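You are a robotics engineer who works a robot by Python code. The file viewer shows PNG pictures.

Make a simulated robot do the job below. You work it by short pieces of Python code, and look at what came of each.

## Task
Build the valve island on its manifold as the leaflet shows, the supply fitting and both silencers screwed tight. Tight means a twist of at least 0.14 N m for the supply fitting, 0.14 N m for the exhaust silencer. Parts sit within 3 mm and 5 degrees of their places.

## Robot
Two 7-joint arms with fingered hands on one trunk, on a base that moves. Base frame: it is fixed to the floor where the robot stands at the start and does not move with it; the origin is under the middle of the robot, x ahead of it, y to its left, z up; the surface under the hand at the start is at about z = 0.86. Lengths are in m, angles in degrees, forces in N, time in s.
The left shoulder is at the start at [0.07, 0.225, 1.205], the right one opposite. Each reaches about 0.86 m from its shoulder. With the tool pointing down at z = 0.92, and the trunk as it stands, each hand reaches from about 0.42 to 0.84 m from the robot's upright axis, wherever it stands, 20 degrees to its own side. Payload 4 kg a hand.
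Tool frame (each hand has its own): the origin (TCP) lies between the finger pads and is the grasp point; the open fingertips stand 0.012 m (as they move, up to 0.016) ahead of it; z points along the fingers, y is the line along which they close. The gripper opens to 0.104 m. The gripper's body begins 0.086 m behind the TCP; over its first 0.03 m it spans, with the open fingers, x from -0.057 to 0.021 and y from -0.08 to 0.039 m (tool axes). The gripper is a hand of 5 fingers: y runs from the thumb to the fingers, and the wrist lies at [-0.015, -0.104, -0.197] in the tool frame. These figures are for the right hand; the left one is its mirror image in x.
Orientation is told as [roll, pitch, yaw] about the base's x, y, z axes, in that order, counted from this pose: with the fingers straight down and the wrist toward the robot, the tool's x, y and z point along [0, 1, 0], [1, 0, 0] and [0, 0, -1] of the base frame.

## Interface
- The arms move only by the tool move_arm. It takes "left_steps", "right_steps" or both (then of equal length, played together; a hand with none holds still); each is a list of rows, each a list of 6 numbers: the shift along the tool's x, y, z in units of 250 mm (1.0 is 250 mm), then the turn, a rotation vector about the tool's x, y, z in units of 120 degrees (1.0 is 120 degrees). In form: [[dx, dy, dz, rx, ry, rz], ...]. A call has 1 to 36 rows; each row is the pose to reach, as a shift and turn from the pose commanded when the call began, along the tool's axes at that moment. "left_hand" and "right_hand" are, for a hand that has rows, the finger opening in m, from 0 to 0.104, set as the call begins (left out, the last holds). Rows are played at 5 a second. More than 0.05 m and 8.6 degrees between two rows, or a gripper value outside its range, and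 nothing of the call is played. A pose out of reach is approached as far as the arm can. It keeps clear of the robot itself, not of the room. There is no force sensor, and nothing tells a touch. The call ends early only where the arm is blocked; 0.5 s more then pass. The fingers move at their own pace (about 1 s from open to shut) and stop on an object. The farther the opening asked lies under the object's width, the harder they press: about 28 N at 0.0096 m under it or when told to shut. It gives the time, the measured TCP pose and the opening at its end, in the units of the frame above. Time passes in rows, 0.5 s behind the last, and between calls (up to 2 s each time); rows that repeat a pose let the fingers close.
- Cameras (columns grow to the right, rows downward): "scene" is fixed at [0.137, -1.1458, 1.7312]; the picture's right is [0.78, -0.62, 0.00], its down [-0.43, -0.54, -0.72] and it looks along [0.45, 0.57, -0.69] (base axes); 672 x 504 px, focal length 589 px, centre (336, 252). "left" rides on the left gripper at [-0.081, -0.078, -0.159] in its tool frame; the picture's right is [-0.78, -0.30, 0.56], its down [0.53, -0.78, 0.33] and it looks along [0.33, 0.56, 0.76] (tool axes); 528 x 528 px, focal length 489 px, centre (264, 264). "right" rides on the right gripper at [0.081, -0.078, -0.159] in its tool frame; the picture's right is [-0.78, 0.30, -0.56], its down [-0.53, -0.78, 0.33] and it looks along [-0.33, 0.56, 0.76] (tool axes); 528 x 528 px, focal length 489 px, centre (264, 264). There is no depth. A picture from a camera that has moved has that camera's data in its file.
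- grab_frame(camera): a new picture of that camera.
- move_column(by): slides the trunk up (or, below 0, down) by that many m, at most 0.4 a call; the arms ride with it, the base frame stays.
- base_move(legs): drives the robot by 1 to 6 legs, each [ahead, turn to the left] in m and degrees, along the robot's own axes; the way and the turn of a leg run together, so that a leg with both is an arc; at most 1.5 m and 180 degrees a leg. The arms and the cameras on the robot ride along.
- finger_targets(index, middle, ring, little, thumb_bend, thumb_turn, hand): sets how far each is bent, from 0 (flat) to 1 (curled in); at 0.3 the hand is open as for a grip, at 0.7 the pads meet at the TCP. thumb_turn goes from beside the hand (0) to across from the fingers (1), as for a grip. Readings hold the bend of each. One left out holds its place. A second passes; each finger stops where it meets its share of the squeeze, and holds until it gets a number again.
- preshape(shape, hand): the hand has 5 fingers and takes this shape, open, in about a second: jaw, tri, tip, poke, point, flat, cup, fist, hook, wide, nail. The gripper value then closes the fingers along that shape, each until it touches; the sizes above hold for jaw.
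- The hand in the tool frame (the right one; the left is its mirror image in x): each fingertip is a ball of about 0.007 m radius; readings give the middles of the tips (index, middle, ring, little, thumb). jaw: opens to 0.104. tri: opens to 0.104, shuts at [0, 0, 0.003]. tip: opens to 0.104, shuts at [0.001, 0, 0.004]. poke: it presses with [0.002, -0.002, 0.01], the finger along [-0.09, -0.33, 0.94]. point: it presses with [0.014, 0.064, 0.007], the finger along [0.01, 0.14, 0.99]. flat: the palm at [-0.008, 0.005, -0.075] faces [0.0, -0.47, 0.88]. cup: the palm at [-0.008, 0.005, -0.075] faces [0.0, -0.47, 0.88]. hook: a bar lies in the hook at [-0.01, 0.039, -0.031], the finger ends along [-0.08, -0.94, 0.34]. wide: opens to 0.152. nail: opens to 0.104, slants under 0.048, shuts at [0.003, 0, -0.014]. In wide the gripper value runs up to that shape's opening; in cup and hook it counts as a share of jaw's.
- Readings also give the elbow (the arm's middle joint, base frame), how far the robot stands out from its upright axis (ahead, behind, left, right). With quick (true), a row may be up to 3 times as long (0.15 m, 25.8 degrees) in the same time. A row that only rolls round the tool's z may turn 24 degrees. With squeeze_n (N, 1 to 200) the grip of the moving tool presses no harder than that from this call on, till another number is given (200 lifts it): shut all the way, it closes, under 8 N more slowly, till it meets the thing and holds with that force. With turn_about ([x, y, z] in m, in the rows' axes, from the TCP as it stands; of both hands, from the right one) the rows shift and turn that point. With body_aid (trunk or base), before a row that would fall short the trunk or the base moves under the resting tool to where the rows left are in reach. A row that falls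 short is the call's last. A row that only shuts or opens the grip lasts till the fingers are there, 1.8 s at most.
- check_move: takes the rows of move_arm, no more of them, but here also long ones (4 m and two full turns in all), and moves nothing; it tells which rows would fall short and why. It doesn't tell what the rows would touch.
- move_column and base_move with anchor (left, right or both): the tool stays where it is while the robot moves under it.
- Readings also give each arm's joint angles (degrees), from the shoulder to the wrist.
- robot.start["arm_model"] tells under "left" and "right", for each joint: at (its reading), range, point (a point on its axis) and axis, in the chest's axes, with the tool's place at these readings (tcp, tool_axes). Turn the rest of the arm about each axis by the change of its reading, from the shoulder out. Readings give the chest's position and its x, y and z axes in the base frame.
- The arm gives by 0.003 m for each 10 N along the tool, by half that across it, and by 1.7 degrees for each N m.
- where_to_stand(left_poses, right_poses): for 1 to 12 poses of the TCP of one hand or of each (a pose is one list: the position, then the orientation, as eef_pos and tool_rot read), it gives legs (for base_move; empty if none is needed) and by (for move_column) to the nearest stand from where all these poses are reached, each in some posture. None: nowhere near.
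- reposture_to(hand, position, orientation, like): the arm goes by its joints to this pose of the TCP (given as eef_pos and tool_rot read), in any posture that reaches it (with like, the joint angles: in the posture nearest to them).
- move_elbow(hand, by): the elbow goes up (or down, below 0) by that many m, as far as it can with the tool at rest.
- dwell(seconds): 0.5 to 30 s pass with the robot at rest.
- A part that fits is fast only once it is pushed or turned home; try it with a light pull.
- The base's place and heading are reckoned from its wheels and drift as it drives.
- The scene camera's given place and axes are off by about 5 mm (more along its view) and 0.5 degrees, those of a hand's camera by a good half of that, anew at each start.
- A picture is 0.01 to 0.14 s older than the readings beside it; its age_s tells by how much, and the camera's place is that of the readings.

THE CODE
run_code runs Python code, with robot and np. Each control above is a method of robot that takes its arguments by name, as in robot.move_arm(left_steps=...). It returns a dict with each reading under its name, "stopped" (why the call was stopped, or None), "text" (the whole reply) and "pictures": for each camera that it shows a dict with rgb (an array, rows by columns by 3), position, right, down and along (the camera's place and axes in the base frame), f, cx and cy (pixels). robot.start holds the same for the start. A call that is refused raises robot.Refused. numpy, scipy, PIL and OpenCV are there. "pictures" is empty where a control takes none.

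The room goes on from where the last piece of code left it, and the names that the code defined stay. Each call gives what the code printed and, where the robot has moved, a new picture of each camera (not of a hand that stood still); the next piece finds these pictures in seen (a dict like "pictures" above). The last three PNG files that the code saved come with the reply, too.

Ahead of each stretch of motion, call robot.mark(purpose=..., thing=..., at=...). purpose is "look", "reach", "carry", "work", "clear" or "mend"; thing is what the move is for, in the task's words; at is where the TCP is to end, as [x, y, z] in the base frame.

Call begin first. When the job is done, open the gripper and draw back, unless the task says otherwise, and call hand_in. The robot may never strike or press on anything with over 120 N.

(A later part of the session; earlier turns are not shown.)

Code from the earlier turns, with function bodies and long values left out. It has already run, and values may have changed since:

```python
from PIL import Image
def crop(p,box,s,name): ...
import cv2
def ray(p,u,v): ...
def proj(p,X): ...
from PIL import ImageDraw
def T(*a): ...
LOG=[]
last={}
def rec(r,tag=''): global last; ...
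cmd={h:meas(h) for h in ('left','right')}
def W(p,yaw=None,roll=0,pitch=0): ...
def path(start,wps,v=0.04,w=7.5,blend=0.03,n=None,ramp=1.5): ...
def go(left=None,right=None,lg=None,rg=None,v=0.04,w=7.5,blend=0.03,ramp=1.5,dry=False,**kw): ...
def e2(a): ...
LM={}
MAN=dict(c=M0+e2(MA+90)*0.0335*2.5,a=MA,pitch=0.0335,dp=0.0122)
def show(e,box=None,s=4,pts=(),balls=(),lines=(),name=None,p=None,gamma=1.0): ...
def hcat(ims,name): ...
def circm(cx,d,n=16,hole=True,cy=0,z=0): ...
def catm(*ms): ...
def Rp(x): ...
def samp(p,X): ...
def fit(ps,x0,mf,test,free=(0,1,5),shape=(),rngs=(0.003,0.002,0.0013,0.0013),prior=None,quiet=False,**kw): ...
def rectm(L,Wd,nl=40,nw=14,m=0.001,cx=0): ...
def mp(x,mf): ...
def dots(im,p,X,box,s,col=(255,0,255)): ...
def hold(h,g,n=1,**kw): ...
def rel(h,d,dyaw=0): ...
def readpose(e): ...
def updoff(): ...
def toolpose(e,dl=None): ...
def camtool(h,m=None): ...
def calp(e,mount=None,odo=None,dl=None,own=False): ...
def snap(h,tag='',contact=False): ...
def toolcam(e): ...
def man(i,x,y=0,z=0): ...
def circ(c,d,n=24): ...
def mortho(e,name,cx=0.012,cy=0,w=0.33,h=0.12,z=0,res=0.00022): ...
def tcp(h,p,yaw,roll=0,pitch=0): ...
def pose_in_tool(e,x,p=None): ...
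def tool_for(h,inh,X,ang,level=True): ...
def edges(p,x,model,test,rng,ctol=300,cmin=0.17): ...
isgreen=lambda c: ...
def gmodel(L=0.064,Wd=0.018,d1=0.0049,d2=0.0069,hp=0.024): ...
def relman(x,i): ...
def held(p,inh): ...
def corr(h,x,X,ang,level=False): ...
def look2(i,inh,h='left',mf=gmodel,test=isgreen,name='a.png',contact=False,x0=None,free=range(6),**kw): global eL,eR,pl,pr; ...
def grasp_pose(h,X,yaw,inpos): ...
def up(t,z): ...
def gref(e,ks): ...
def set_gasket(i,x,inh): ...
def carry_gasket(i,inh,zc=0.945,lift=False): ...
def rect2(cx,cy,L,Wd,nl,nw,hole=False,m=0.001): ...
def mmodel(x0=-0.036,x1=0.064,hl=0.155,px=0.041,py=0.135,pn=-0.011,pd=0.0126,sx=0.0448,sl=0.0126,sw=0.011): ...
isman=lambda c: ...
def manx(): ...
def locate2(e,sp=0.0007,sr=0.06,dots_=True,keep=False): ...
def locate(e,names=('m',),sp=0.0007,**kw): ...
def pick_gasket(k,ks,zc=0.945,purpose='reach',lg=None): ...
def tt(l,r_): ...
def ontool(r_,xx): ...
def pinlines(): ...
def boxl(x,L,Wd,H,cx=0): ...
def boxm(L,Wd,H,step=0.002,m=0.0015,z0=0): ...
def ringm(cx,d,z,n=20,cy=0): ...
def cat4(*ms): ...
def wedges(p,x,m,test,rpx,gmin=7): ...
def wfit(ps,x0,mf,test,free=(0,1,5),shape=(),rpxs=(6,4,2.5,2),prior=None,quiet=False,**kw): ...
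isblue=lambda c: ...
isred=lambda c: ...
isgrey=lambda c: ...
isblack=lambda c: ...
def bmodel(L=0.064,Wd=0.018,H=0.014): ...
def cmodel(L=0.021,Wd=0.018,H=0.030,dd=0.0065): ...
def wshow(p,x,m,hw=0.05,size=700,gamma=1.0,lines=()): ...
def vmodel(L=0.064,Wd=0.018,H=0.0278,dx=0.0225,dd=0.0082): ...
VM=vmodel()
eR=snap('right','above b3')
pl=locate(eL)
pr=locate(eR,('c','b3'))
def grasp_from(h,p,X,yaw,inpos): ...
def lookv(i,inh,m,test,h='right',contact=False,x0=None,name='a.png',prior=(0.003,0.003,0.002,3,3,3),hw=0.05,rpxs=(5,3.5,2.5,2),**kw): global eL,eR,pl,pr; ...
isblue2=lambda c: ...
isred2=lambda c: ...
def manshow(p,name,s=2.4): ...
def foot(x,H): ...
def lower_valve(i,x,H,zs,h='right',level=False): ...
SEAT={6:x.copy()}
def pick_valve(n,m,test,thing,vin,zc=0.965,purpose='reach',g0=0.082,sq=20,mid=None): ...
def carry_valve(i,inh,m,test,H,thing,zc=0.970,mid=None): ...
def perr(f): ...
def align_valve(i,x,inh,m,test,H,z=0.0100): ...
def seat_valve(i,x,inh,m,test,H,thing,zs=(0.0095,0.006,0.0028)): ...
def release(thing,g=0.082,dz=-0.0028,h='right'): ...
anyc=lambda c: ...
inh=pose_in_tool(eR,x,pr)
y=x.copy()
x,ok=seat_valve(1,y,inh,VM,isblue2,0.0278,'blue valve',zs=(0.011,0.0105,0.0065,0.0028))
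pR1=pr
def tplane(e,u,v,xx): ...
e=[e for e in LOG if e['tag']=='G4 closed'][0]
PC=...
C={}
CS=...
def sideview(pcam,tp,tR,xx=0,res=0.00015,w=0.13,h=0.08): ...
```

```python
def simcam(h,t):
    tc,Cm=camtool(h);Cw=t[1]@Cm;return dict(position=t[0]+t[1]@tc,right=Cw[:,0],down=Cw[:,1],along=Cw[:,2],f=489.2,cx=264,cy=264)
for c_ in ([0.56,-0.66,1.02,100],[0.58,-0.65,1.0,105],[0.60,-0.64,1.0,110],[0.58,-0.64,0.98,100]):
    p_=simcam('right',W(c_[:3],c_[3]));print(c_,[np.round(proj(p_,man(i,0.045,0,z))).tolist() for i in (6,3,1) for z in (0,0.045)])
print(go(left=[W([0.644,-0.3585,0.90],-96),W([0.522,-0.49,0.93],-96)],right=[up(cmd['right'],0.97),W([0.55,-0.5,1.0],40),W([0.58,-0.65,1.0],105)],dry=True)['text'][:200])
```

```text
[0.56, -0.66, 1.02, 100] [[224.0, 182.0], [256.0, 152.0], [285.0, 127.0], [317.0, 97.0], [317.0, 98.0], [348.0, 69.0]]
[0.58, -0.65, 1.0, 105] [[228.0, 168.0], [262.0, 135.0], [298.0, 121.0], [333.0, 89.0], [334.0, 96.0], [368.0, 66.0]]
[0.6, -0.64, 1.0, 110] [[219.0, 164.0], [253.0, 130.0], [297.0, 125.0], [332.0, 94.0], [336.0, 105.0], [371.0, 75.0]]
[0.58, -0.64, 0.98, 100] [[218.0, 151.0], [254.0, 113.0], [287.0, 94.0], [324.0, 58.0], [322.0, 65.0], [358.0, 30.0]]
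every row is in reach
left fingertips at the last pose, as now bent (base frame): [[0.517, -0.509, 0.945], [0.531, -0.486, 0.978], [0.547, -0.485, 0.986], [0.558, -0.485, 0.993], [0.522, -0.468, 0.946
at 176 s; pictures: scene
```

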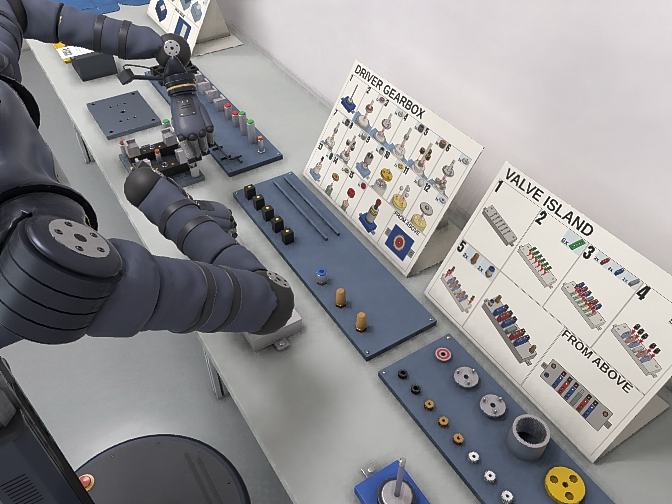

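```python
import inspect
print([(e['i'],e['cam'][0],e['tag']) for e in LOG])
eS=snap('scene','before coils')
Image.fromarray(eS['rgb']).resize((1344,1008),Image.LANCZOS).save('a.png')
import os;print(sorted(os.listdir('.')))
```

```text
[(0, 's', 'start'), (1, 'r', 'start'), (2, 'l', 'start'), (3, 'r', 'base'), (4, 'l', 'base'), (5, 'l', 'way'), (6, 'r', 'way'), (7, 'l', 'aboveG1'), (8, 'r', 'standby'), (9, 'l', 'G1 around'), (10, 'l', 'G1 closed'), (11, 'l', 'G1 closed2'), (12, 'l', 'S1 hover'), (13, 'r', 'S1 hover'), (14, 'l', 'S1'), (15, 'r', 'S1'), (16, 'l', 'S1'), (17, 'r', 'S1'), (18, 'l', 'S1'), (19, 'r', 'S1'), (20, 'l', 'G2 closed'), (21, 'l', 'S2'), (22, 'r', 'S2'), (23, 's', ''), (24, 'l', 'G2 closed'), (25, 'l', 'S2'), (26, 'r', 'S2'), (27, 'l', 'S2'), (28, 'r', 'S2'), (29, 'l', 'S2'), (30, 'r', 'S2'), (31, 'l', 'G3 closed'), (32, 'l', 'G3 closed'), (33, 'l', 'S3'), (34, 'r', 'S3'), (35, 'l', 'S3'), (36, 'r', 'S3'), (37, 'l', 'S3'), (38, 'r', 'S3'), (39, 'l', 'G4 closed'), (40, 'l', 'S4'), (41, 'r', 'S4'), (42, 'l', 'S4'), (43, 'r', 'S4'), (44, 'l', 'S4'), (45, 'r', 'S4'), (46, 'l', 'G5 closed'), (47, 'l', 'S5'), (48, 'r', 'S5'), (49, 'l', 'S5'), (50, 'r', 'S5'), (51, 'l', 'S5'), (52, 'r', 'S5'), (53, 'l', 'nail'), (54, 'r', 'nail'), (55, 'l', 'G6 near'), (56, 's', ''), (57, 'l', 'G6 down'), (58, 'l', 'G6 closed'), (59, 'l', 'G6 reopen'), (60, 'l', 'G6 down'), (61, 'l', 'G6 closed'), (62, 'l', 'G6 lifted'), (63, 'l', 'S6'), (64, 'r', 'S6'), (65, 'l', 'S6'), (66, 'r', 'S6'), (67, 'l', 'S6'), (68, 'r', 'S6'), (69, 'l', 'obs'), (70, 'r', 'above b3'), (71, 'r', 'b3 closed'), (72, 'l', 'S6'), (73, 'r', 'S6'), (74, 'l', 'S6'), (75, 'r', 'S6'), (76, 'l', 'S6'), (77, 'r', 'S6'), (78, 'l', 'S6'), (79, 'r', 'S6'), (80, 'l', 'S6'), (81, 'r', 'S6'), (82, 'r', 'r2 closed'),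 (83, 'l', 'S5'), (84, 'r', 'S5'), (85, 'l', 'S5'), (86, 'r', 'S5'), (87, 'l', 'S5'), (88, 'r', 'S5'), (89, 'l', 'S5'), (90, 'r', 'S5'), (91, 'l', 'S5'), (92, 'r', 'S5'), (93, 'l', 'S5'), (94, 'r', 'S5'), (95, 'r', 'k closed'), (96, 'l', 'S4'), (97, 'r', 'S4'), (98, 'l', 'S4'), (99, 'r', 'S4'), (100, 'l', 'S4'), (101, 'r', 'S4'), (102, 'r', 'b2 closed'), (103, 'l', 'S3'), (104, 'r', 'S3'), (105, 'l', 'S3'), (106, 'r', 'S3'), (107, 'l', 'S3'), (108, 'r', 'S3'), (109, 'r', 'r1 closed'), (110, 'l', 'S2'), (111, 'r', 'S2'), (112, 'l', 'S2'), (113, 'r', 'S2'), (114, 'l', 'S2'), (115, 'r', 'S2'), (116, 'r', 'b1 closed'), (117, 'l', 'S1'), (118, 'r', 'S1'), (119, 'l', 'S1'), (120, 'r', 'S1'), (121, 'l', 'S1'), (122, 'r', 'S1')]
['.link', '.mark', '.new', '.shown', 'a.png', 'b.png', 'c.png', 'now.json', 'pics', 'printed.txt']
at 176 s; pictures: a.png
```

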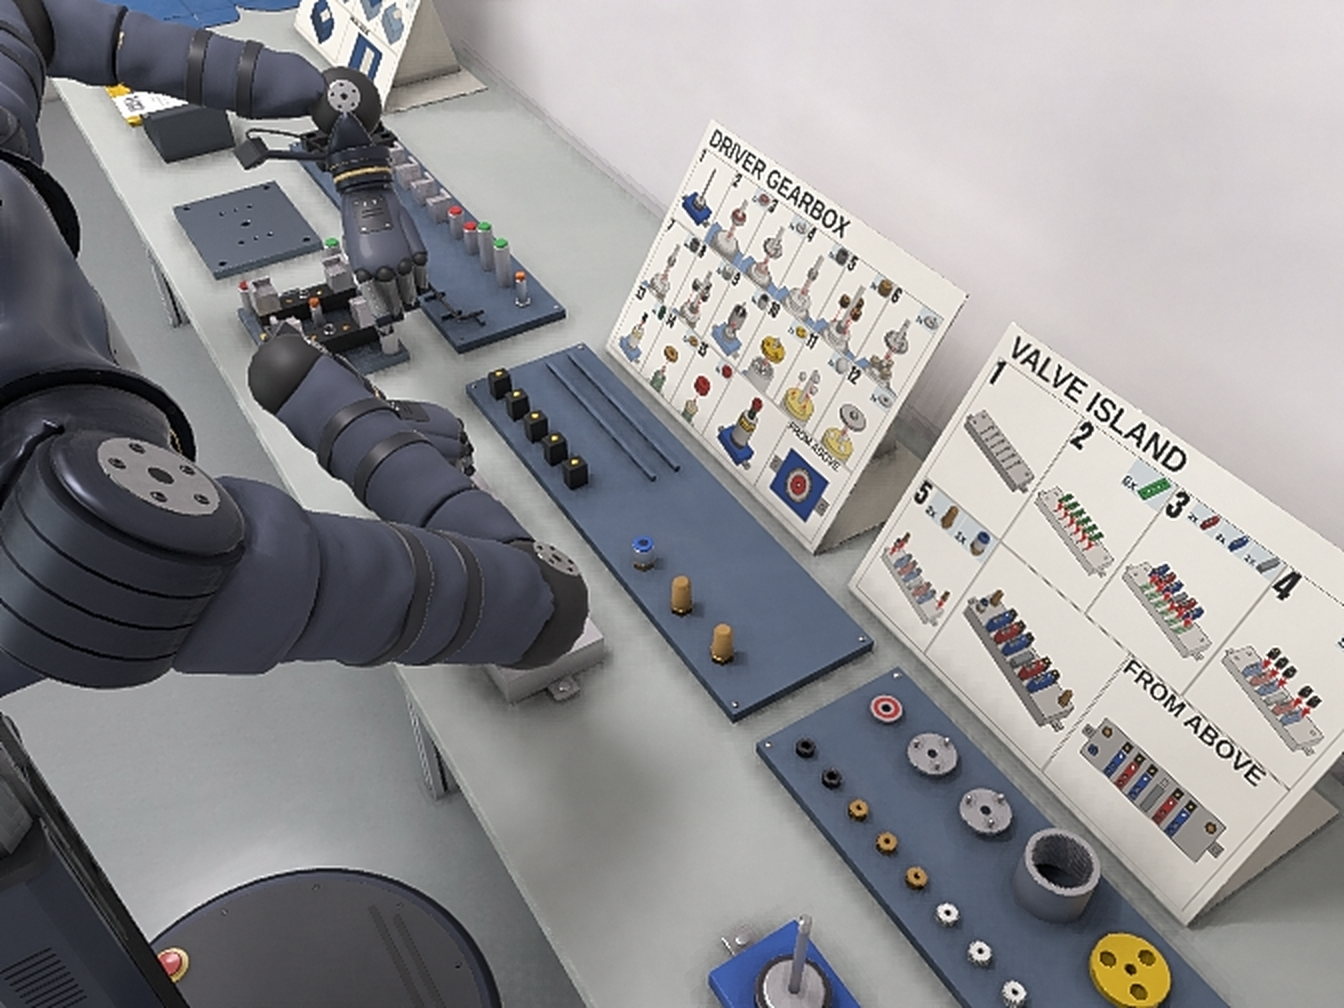

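```python
im=Image.fromarray(eS['rgb'])
im.crop((420,230,672,470)).resize((1260,1200),Image.LANCZOS).save('a.png')
ims=[Image.fromarray(LOG[i]['rgb']).resize((700,700),Image.LANCZOS) for i in (7,46)]
hcat(ims,'b.png')
ims=[Image.fromarray(LOG[i]['rgb']).resize((700,700),Image.LANCZOS) for i in (70,121)]
hcat(ims,'c.png')
```

```text
at 176 s; pictures: a.png, b.png, c.png
```

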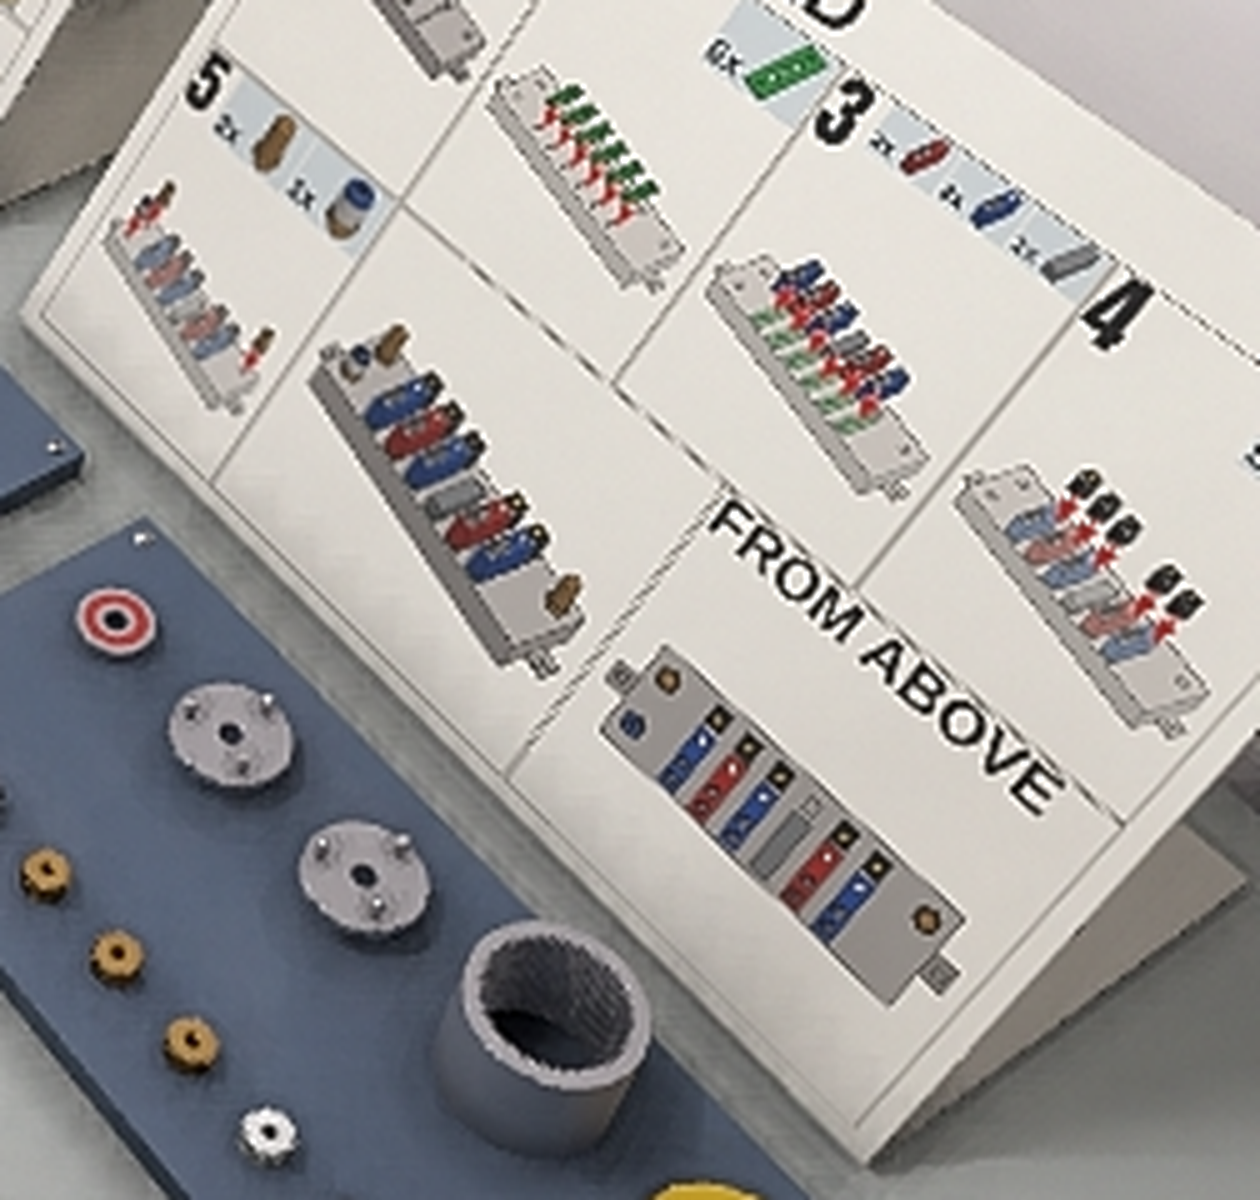

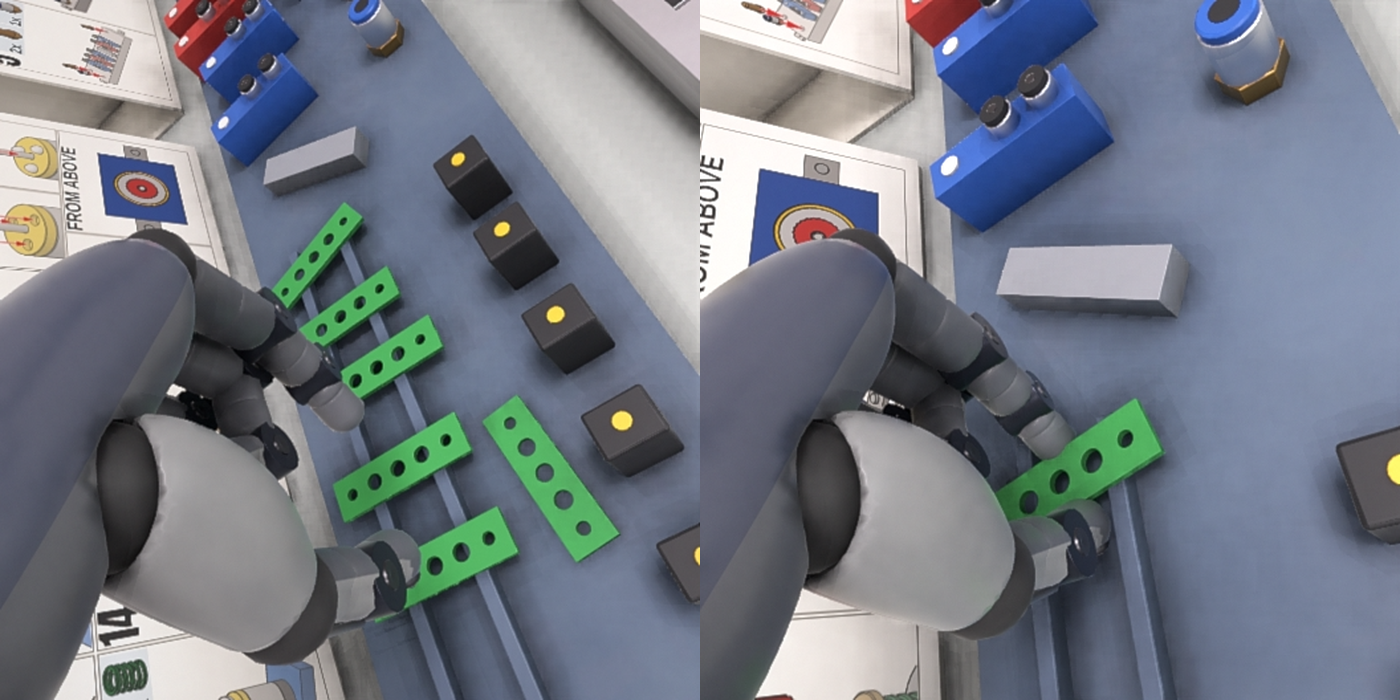

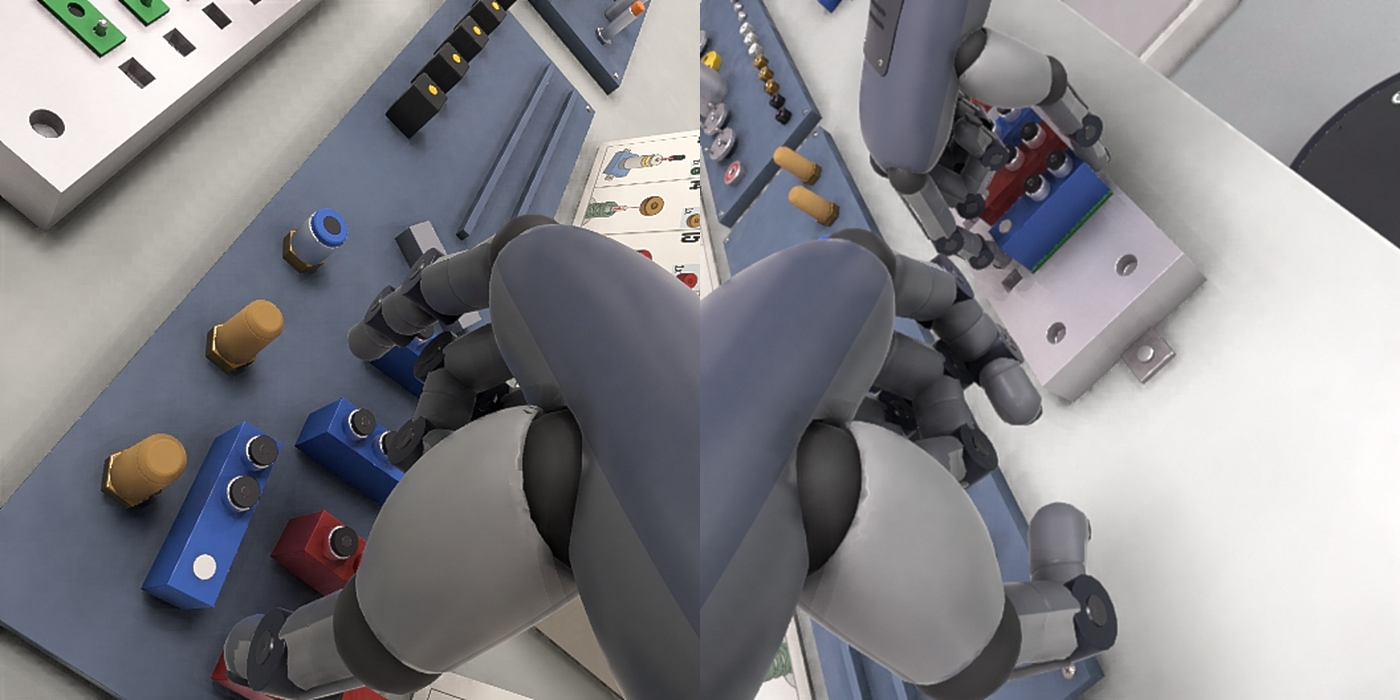

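```python
release('blue valve')
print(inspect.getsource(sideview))
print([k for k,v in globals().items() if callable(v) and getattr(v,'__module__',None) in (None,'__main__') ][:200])
for e in LOG:
    if e['cam']=='left' and e['tag'] in ('aboveG1','G1 around','G1 closed','S1 hover','G5 closed','S5'): print(e['i'],e['tag'],e['tips'][0],e['tips'][4])
print(C)
```

```text
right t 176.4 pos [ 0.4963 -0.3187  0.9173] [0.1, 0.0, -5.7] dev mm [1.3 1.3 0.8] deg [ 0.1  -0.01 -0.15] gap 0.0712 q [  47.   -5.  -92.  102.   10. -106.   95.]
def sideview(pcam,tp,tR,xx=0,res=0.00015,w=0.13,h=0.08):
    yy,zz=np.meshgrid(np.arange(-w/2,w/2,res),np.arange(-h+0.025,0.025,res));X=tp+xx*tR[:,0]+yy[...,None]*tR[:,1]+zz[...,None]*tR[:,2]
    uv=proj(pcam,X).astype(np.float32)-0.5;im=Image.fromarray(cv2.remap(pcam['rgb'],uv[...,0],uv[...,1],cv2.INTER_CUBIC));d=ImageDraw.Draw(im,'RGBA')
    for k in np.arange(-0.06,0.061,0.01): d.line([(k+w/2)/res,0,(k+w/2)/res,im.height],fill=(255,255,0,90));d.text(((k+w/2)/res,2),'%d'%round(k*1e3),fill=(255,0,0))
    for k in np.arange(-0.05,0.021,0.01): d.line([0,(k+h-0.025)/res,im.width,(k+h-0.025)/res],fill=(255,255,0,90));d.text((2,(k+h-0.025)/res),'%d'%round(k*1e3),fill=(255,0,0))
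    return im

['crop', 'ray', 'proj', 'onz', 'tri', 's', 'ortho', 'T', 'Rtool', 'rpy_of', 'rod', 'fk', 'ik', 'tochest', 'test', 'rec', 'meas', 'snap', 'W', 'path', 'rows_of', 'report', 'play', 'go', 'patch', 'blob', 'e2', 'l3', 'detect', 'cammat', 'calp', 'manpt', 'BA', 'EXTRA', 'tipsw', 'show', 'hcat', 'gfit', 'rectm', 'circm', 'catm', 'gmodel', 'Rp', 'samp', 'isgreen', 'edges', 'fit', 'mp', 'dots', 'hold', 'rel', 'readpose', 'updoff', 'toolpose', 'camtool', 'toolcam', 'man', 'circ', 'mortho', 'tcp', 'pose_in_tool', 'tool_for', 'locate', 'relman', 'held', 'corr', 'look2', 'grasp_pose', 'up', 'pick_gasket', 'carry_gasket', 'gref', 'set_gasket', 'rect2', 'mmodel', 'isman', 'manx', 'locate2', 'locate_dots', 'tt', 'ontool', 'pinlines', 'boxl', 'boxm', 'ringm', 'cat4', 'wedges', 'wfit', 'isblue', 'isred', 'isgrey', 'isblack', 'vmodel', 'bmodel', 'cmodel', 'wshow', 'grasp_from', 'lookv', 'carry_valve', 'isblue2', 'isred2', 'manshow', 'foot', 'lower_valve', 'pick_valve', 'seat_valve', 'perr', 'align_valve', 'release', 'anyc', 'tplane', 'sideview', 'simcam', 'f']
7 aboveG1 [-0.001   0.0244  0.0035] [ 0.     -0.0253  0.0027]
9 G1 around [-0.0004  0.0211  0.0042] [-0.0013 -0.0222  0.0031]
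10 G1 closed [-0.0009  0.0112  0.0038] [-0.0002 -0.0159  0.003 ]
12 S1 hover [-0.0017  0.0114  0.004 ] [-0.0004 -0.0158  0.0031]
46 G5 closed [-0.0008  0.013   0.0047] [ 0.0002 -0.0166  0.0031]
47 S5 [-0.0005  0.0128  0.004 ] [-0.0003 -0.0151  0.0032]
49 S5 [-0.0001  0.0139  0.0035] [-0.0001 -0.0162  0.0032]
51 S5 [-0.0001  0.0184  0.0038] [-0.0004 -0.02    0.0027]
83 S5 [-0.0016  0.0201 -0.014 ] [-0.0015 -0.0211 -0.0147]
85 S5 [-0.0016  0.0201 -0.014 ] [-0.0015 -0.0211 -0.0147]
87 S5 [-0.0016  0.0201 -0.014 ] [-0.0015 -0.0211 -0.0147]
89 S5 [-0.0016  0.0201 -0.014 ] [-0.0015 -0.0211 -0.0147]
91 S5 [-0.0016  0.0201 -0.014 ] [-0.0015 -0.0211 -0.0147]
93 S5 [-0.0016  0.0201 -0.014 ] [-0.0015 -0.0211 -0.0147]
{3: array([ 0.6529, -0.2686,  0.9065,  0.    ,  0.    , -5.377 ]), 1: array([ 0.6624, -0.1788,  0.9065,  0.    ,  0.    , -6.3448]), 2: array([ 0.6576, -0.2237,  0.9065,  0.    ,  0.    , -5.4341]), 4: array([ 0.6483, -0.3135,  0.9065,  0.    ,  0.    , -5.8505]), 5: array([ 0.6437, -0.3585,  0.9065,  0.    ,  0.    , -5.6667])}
at 176 s; pictures: scene, right
```

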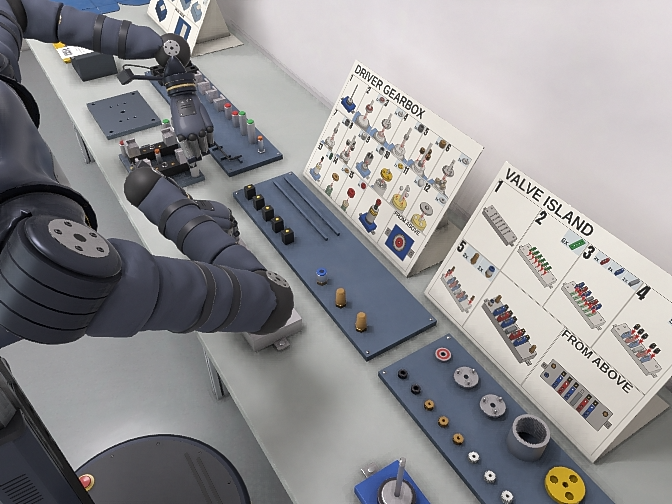

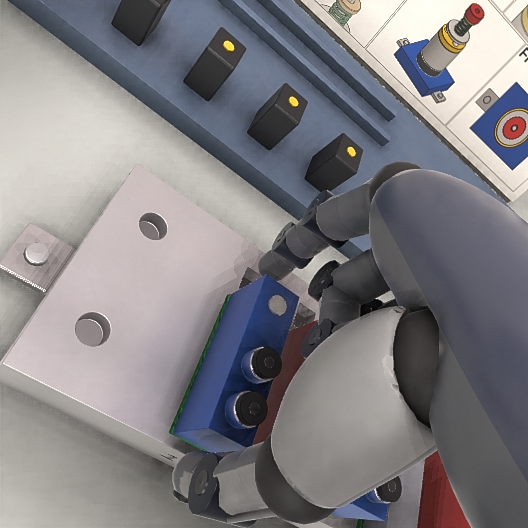

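```python
OBS=W([0.58,-0.65,1.0],105)
robot.mark(purpose='clear',thing='blue valve',at=[0.58,-0.65,1.0])
wp=[up(cmd['right'],0.975),W([0.55,-0.5,1.0],40),OBS]
print(len(path(cmd['right'],wp,0.04,8.0,0.03)))
go(right=wp,w=8.0,blend=0.03)
eR=snap('right','obs')
print(last['right_finger_gap'])
ims=[]
for a,b in ((48,47),(52,51)):
    pa=calp(LOG[a]);pb=calp(LOG[b]);ims.append(sideview(pa,pb['tp'],pb['tR']))
hcat(ims,'a.png')
```

```text
17
right t 180.4 pos [ 0.5798 -0.6488  1.0013] [-0.1, -0.2, 104.8] dev mm [-0.2  1.2  1.3] deg [ 0.22 -0.05 -0.2 ] gap 0.0809 q [ 70.  51. -80.  95. 113. -73. -74.]
0.0809
at 180 s; pictures: scene, right, a.png
```

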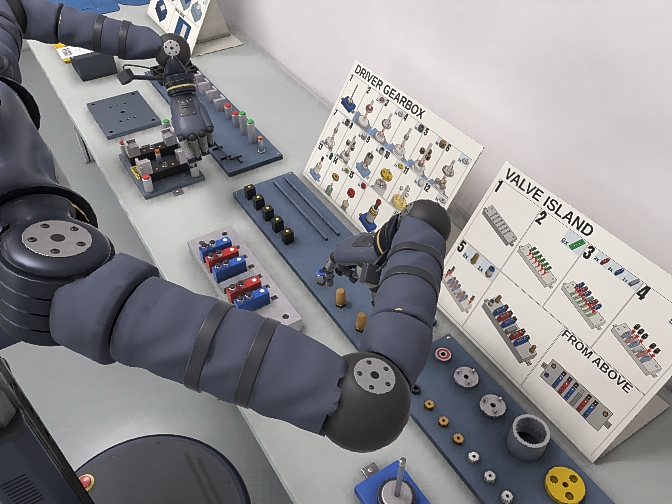

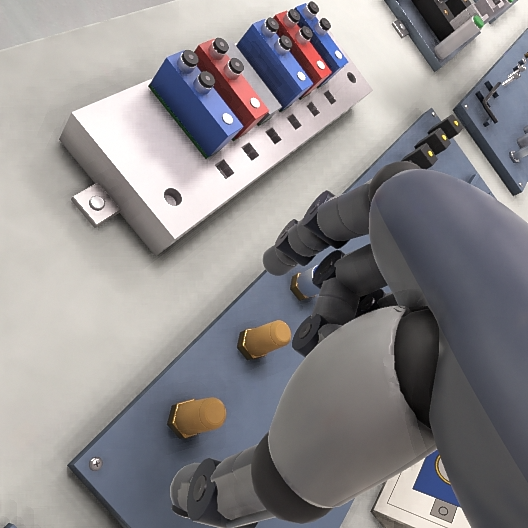

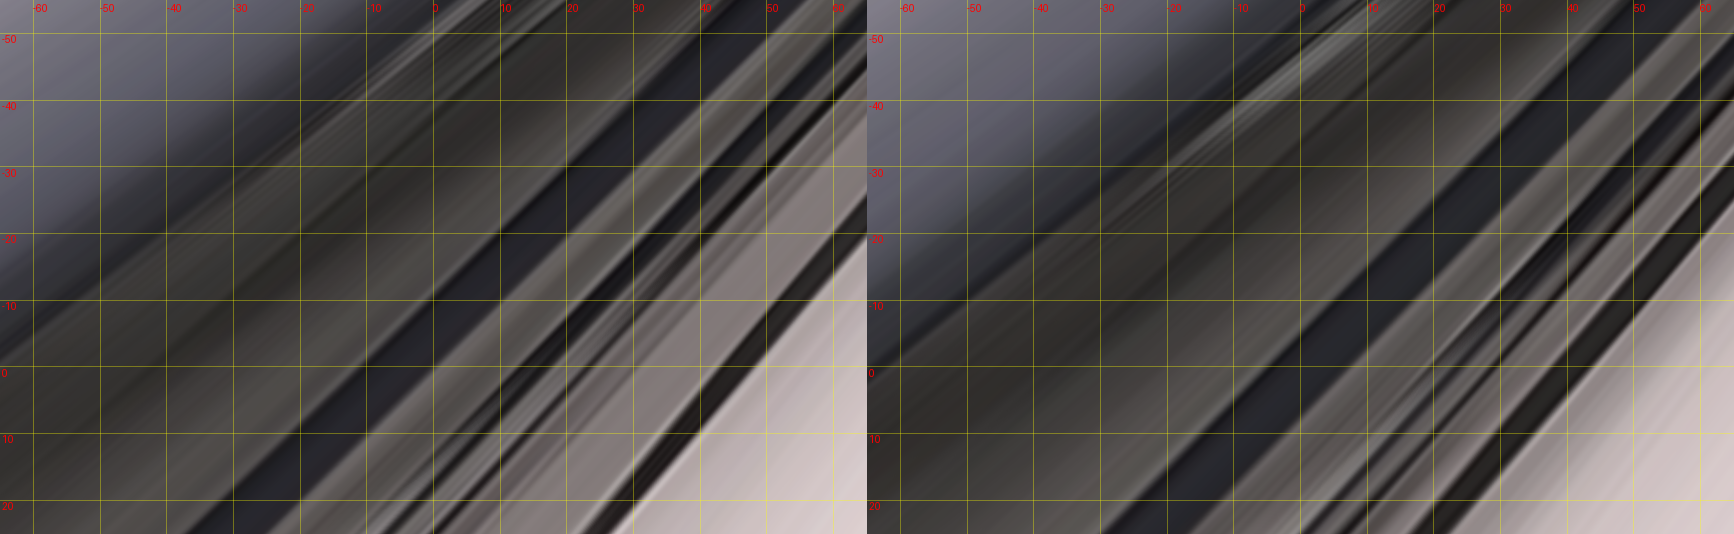

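```python
ims=[]
for a in (47,9):
    pa=toolcam(LOG[a]);ims.append(sideview(pa,np.zeros(3),np.eye(3),xx=0.0));print(LOG[a]['tips'][[0,4]])
hcat(ims,'a.png')
pr=locate(eR)
im=show(pr,(130,0,390,200),5,p=pr)
im.save('b.png')
```

```text
[[-0.0005  0.0128  0.004 ]
 [-0.0003 -0.0151  0.0032]]
[[-0.0004  0.0211  0.0042]
 [-0.0013 -0.0222  0.0031]]
Traceback (most recent call last):
  File "code90", line 5, in <module>
    pr=locate(eR)
  File "code40", line 23, in locate
    def locate(e,names=('m',),sp=0.0007,**kw): return locate2(e,sp=sp) if names==('m',) else locate_dots(e,names,sp=sp,**kw)
                                                      ~~~~~~~^^^^^^^^^
  File "code40", line 5, in locate2
    p=calp(e,dl=v*sc);o=detect(e,p,names=('m',),tol=rng);ns=[n for n in o if int(n[1]) not in PG and dots_]
                        ~~~~~~^^^^^^^^^^^^^^^^^^^^^^^^^^
  File "code12", line 48, in detect
    OBS[e['i']]=o;return o
    ~~~^^^^^^^^
TypeError: 'tuple' object does not support item assignment
at 180 s; pictures: a.png
```

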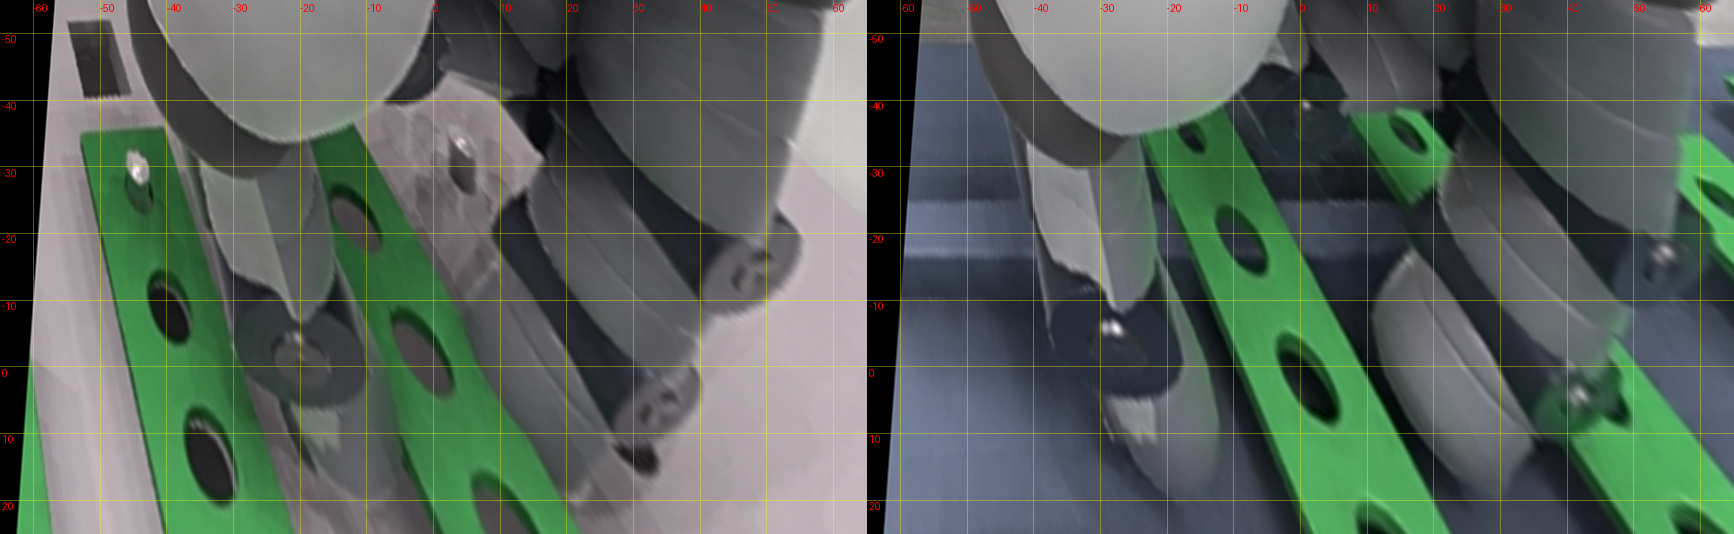

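```python
OBSP=OBS;OBS={}
pr=locate(eR)
im=show(pr,(130,0,390,200),5,p=pr);im.save('b.png')
ims=[]
for a,b in ((121,122),(98,99)):
    pa=locate(LOG[a]);pb=locate(LOG[b],sp=0.002);ims.append(sideview(pa,pb['tp'],pb['tR']));print(LOG[b]['tips'][[0,4]], pb['tR'].T@(pa['position']-pb['tp']))
hcat(ims,'a.png')
for e in LOG:
    if e['cam']=='right' and e['tag'].startswith('S') and e['i']<69:
        l=LOG[e['i']-1];print(e['i'],np.round(l['tR'].T@(e['position']-l['tp']),3),l['tips'][[0,4],1])
```

```text
loc2 right 202 med 0.09 0 [ 0.46  1.35  0.37  0.05 -0.02  0.04]
loc2 left 115 med 0.25 0 [-0.08 -0.75 -0.81  0.04 -0.01 -0.03]
loc2 right 86 med 0.28 0 [-1.21  0.04  0.22  0.02 -0.01  0.02]
[[-0.0002  0.0346  0.0029]
 [ 0.0009 -0.037   0.0035]] [ 0.2714 -0.0269 -0.242 ]
loc2 left 187 med 0.15 0 [-0.07 -0.8  -0.49 -0.03 -0.   -0.05]
loc2 right 88 med 0.14 0 [-0.62 -0.18  1.07 -0.01 -0.01 -0.  ]
[[ 0.0004  0.0373  0.0048]
 [-0.0001 -0.0362  0.0027]] [ 0.3703 -0.0243 -0.2498]
13 [-0.041  0.41  -0.264] [ 0.0114 -0.0158]
15 [-0.038  0.409 -0.275] [ 0.0114 -0.0158]
17 [-0.037  0.409 -0.275] [ 0.0114 -0.0171]
19 [-0.034  0.412 -0.271] [ 0.0173 -0.023 ]
22 [-0.035  0.374 -0.264] [ 0.0031 -0.0071]
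26 [-0.023  0.377 -0.268] [ 0.012  -0.0166]
28 [-0.027  0.375 -0.273] [ 0.0123 -0.0165]
30 [-0.027  0.375 -0.273] [ 0.0178 -0.0212]
34 [-0.033  0.343 -0.269] [ 0.0128 -0.0166]
36 [-0.034  0.344 -0.275] [ 0.0134 -0.0166]
38 [-0.035  0.343 -0.275] [ 0.0216 -0.0198]
41 [-0.027  0.311 -0.269] [ 0.0126 -0.0168]
43 [-0.03   0.311 -0.274] [ 0.0128 -0.0172]
45 [-0.031  0.31  -0.276] [ 0.0177 -0.0196]
48 [-0.014  0.28  -0.27 ] [ 0.0128 -0.0151]
50 [-0.014  0.279 -0.275] [ 0.0139 -0.0162]
52 [-0.014  0.279 -0.275] [ 0.0184 -0.02  ]
64 [-0.03   0.248 -0.274] [ 0.0129 -0.015 ]
66 [-0.05   0.249 -0.279] [ 0.0129 -0.015 ]
68 [-0.05   0.248 -0.279] [ 0.0201 -0.0211]
at 180 s; pictures: b.png, a.png
```

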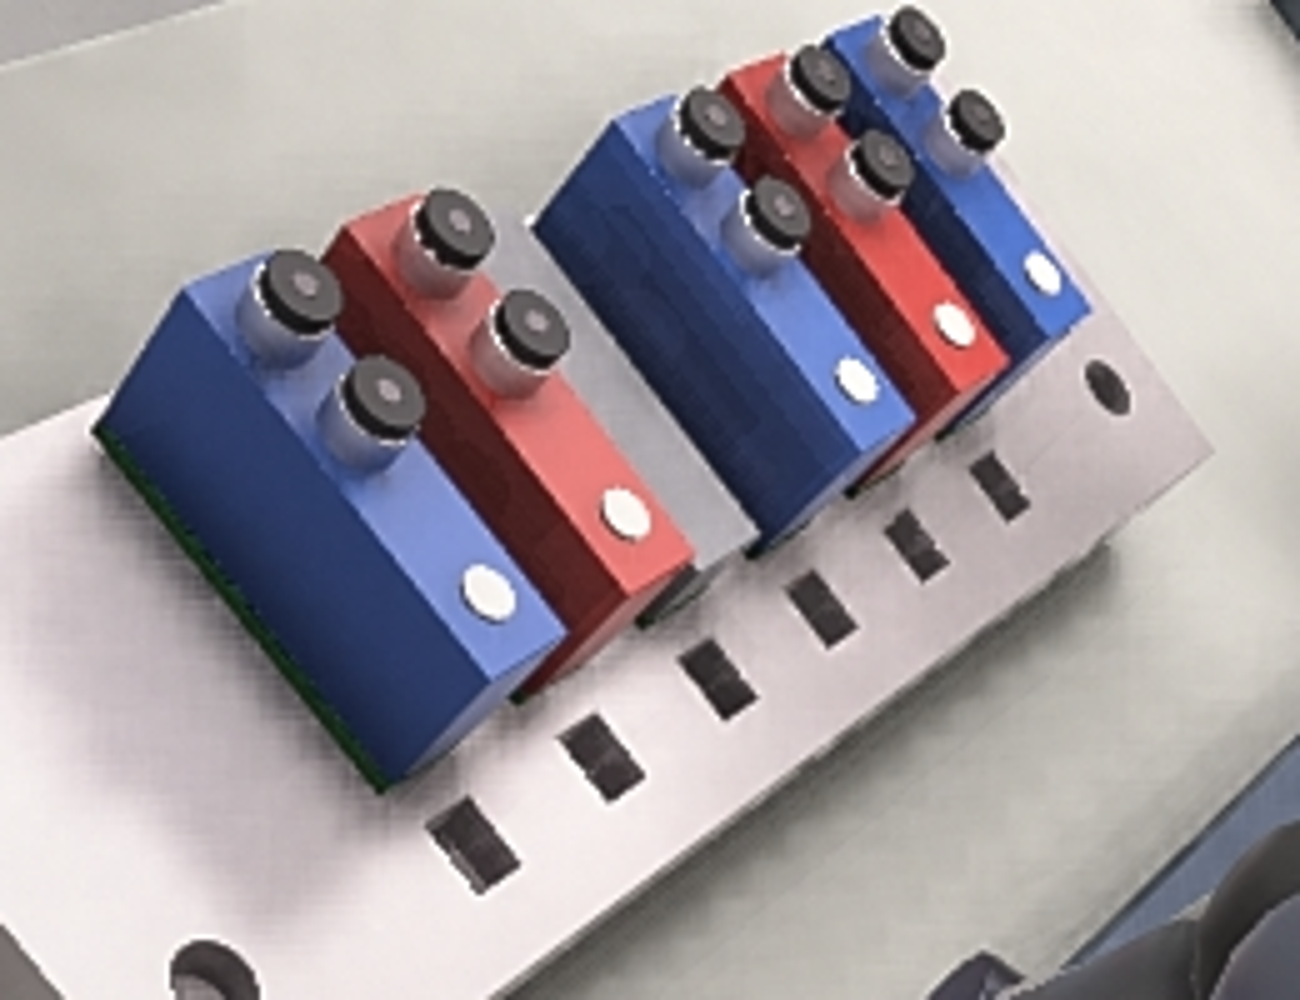

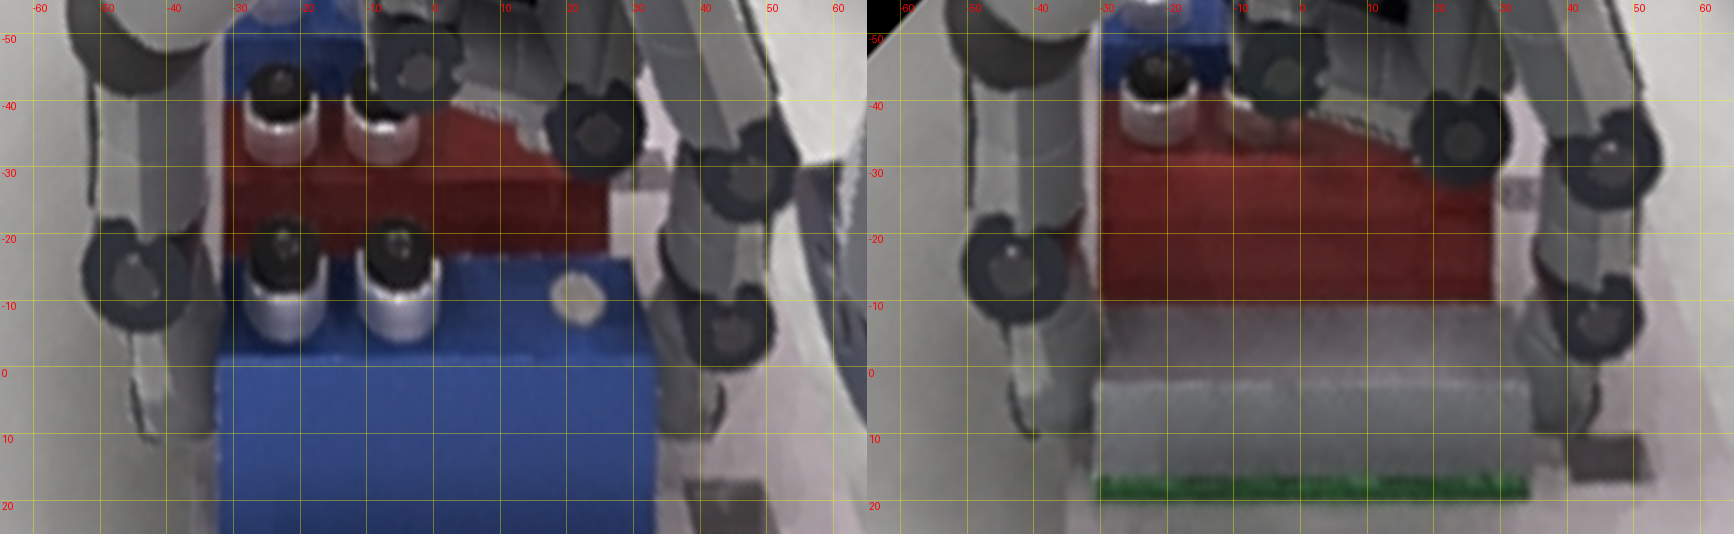

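```python
CM=cmodel(*CS)
print(CS)
t=grasp_pose('left',C[5][:3],C[5][5]*0-95.8,(0,0.0,-0.006))
robot.mark(purpose='reach',thing='coil',at=list(map(float,t[0])))
rec(robot.preshape(shape='tip',hand='left'))
go(left=[up(t,0.965),up(t,0.928)],lg=0.026,v=0.035,blend=0.03)
e=snap('left','C5 above');p=calp(e)
x=wfit(p,C[5],lambda:CM,isblack,free=(0,1,5),rpxs=(7,4,2.5,2),gmin=4)
print('d',(x-C[5])[:3]*1e3, 'tp-cp',(p['tp']-e['cp'])*1e3, last['left_fingertips'][0],last['left_fingertips'][4])
wshow(p,x,CM,hw=0.06,size=800,gamma=0.75).save('a.png')
```

```text
[0.0215 0.0171 0.0292 0.0061]
left t 183.8 pos [ 0.6438 -0.3586  0.9294] [0.0, -0.2, -96.1] dev mm [-0.3  1.1  1.4] deg [-0.2   0.02 -0.3 ] gap 0.0261 q [  82.   41. -110.   90.  119.  -40.  -62.]
wfit [ 644.45 -358.87  906.53] [ 0.    0.   -4.93] n [155] med 0.20 inl 0.78 
d [ 0.7697 -0.3652  0.    ] tp-cp [-0.4596  1.0748  0.9493] [0.0001, 0.0192, 0.0043] [-0.0008, -0.0197, 0.0038]
at 184 s; pictures: scene, left, a.png
```

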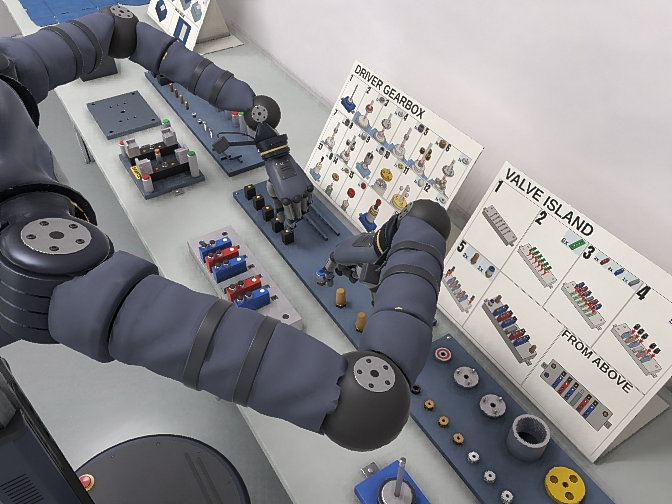

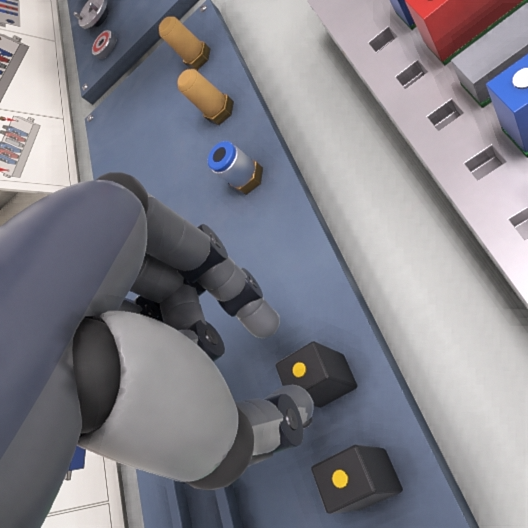

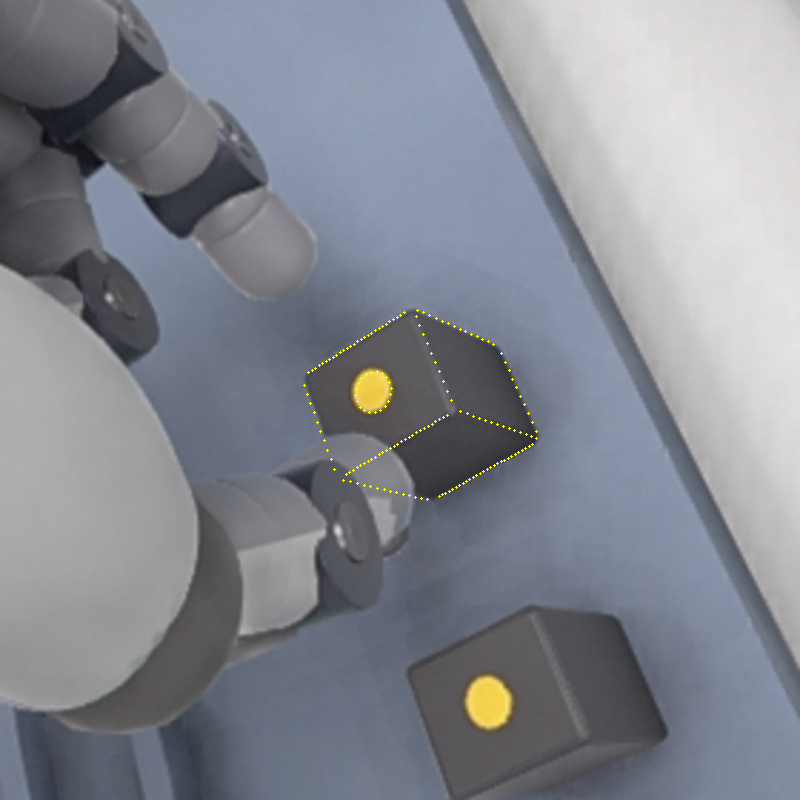

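```python
t=grasp_from('left',dict(tp=p['tp'],cp=e['cp']),x[:3],-95.6,(0,-0.0005,-0.006))
go(left=[t],v=0.02)
hold('left',0,n=4,squeeze_n=20)
e=snap('left','C5 closed');p=calp(e)
x=wfit(p,x,lambda:CM,isblack,free=(0,1,5),rpxs=(7,4,2.5,2),gmin=4);inh=pose_in_tool(e,x,p)
print('inh',inh[0]*1e3,last['left_fingertips'][0],last['left_fingertips'][4])
wshow(p,x,CM,hw=0.05,size=800,gamma=0.75).save('a.png')
```

```text
left t 184.7 pos [ 0.6438 -0.3578  0.8999] [0.0, -0.1, -95.6] dev mm [-1.1  2.6  0.3] deg [-0.1   0.01 -0.  ] gap 0.0269 q [  78.   40. -109.   87.  119.  -39.  -64.]
left t 186.4 pos [ 0.6441 -0.359   0.9002] [0.0, -0.2, -95.6] dev mm [-0.8  1.4  0.6] deg [-0.2   0.02  0.  ] gap 0.0136 q [  78.   40. -109.   87.  119.  -39.  -64.]
wfit [ 644.04 -358.22  906.53] [ 0.   0.  -6.6] n [155] med 0.30 inl 0.68 
inh [-0.521  -0.6439 -5.7472] [-0.0017, 0.0125, 0.0042] [-0.0005, -0.0145, 0.0016]
at 186 s; pictures: scene, left, a.png
```

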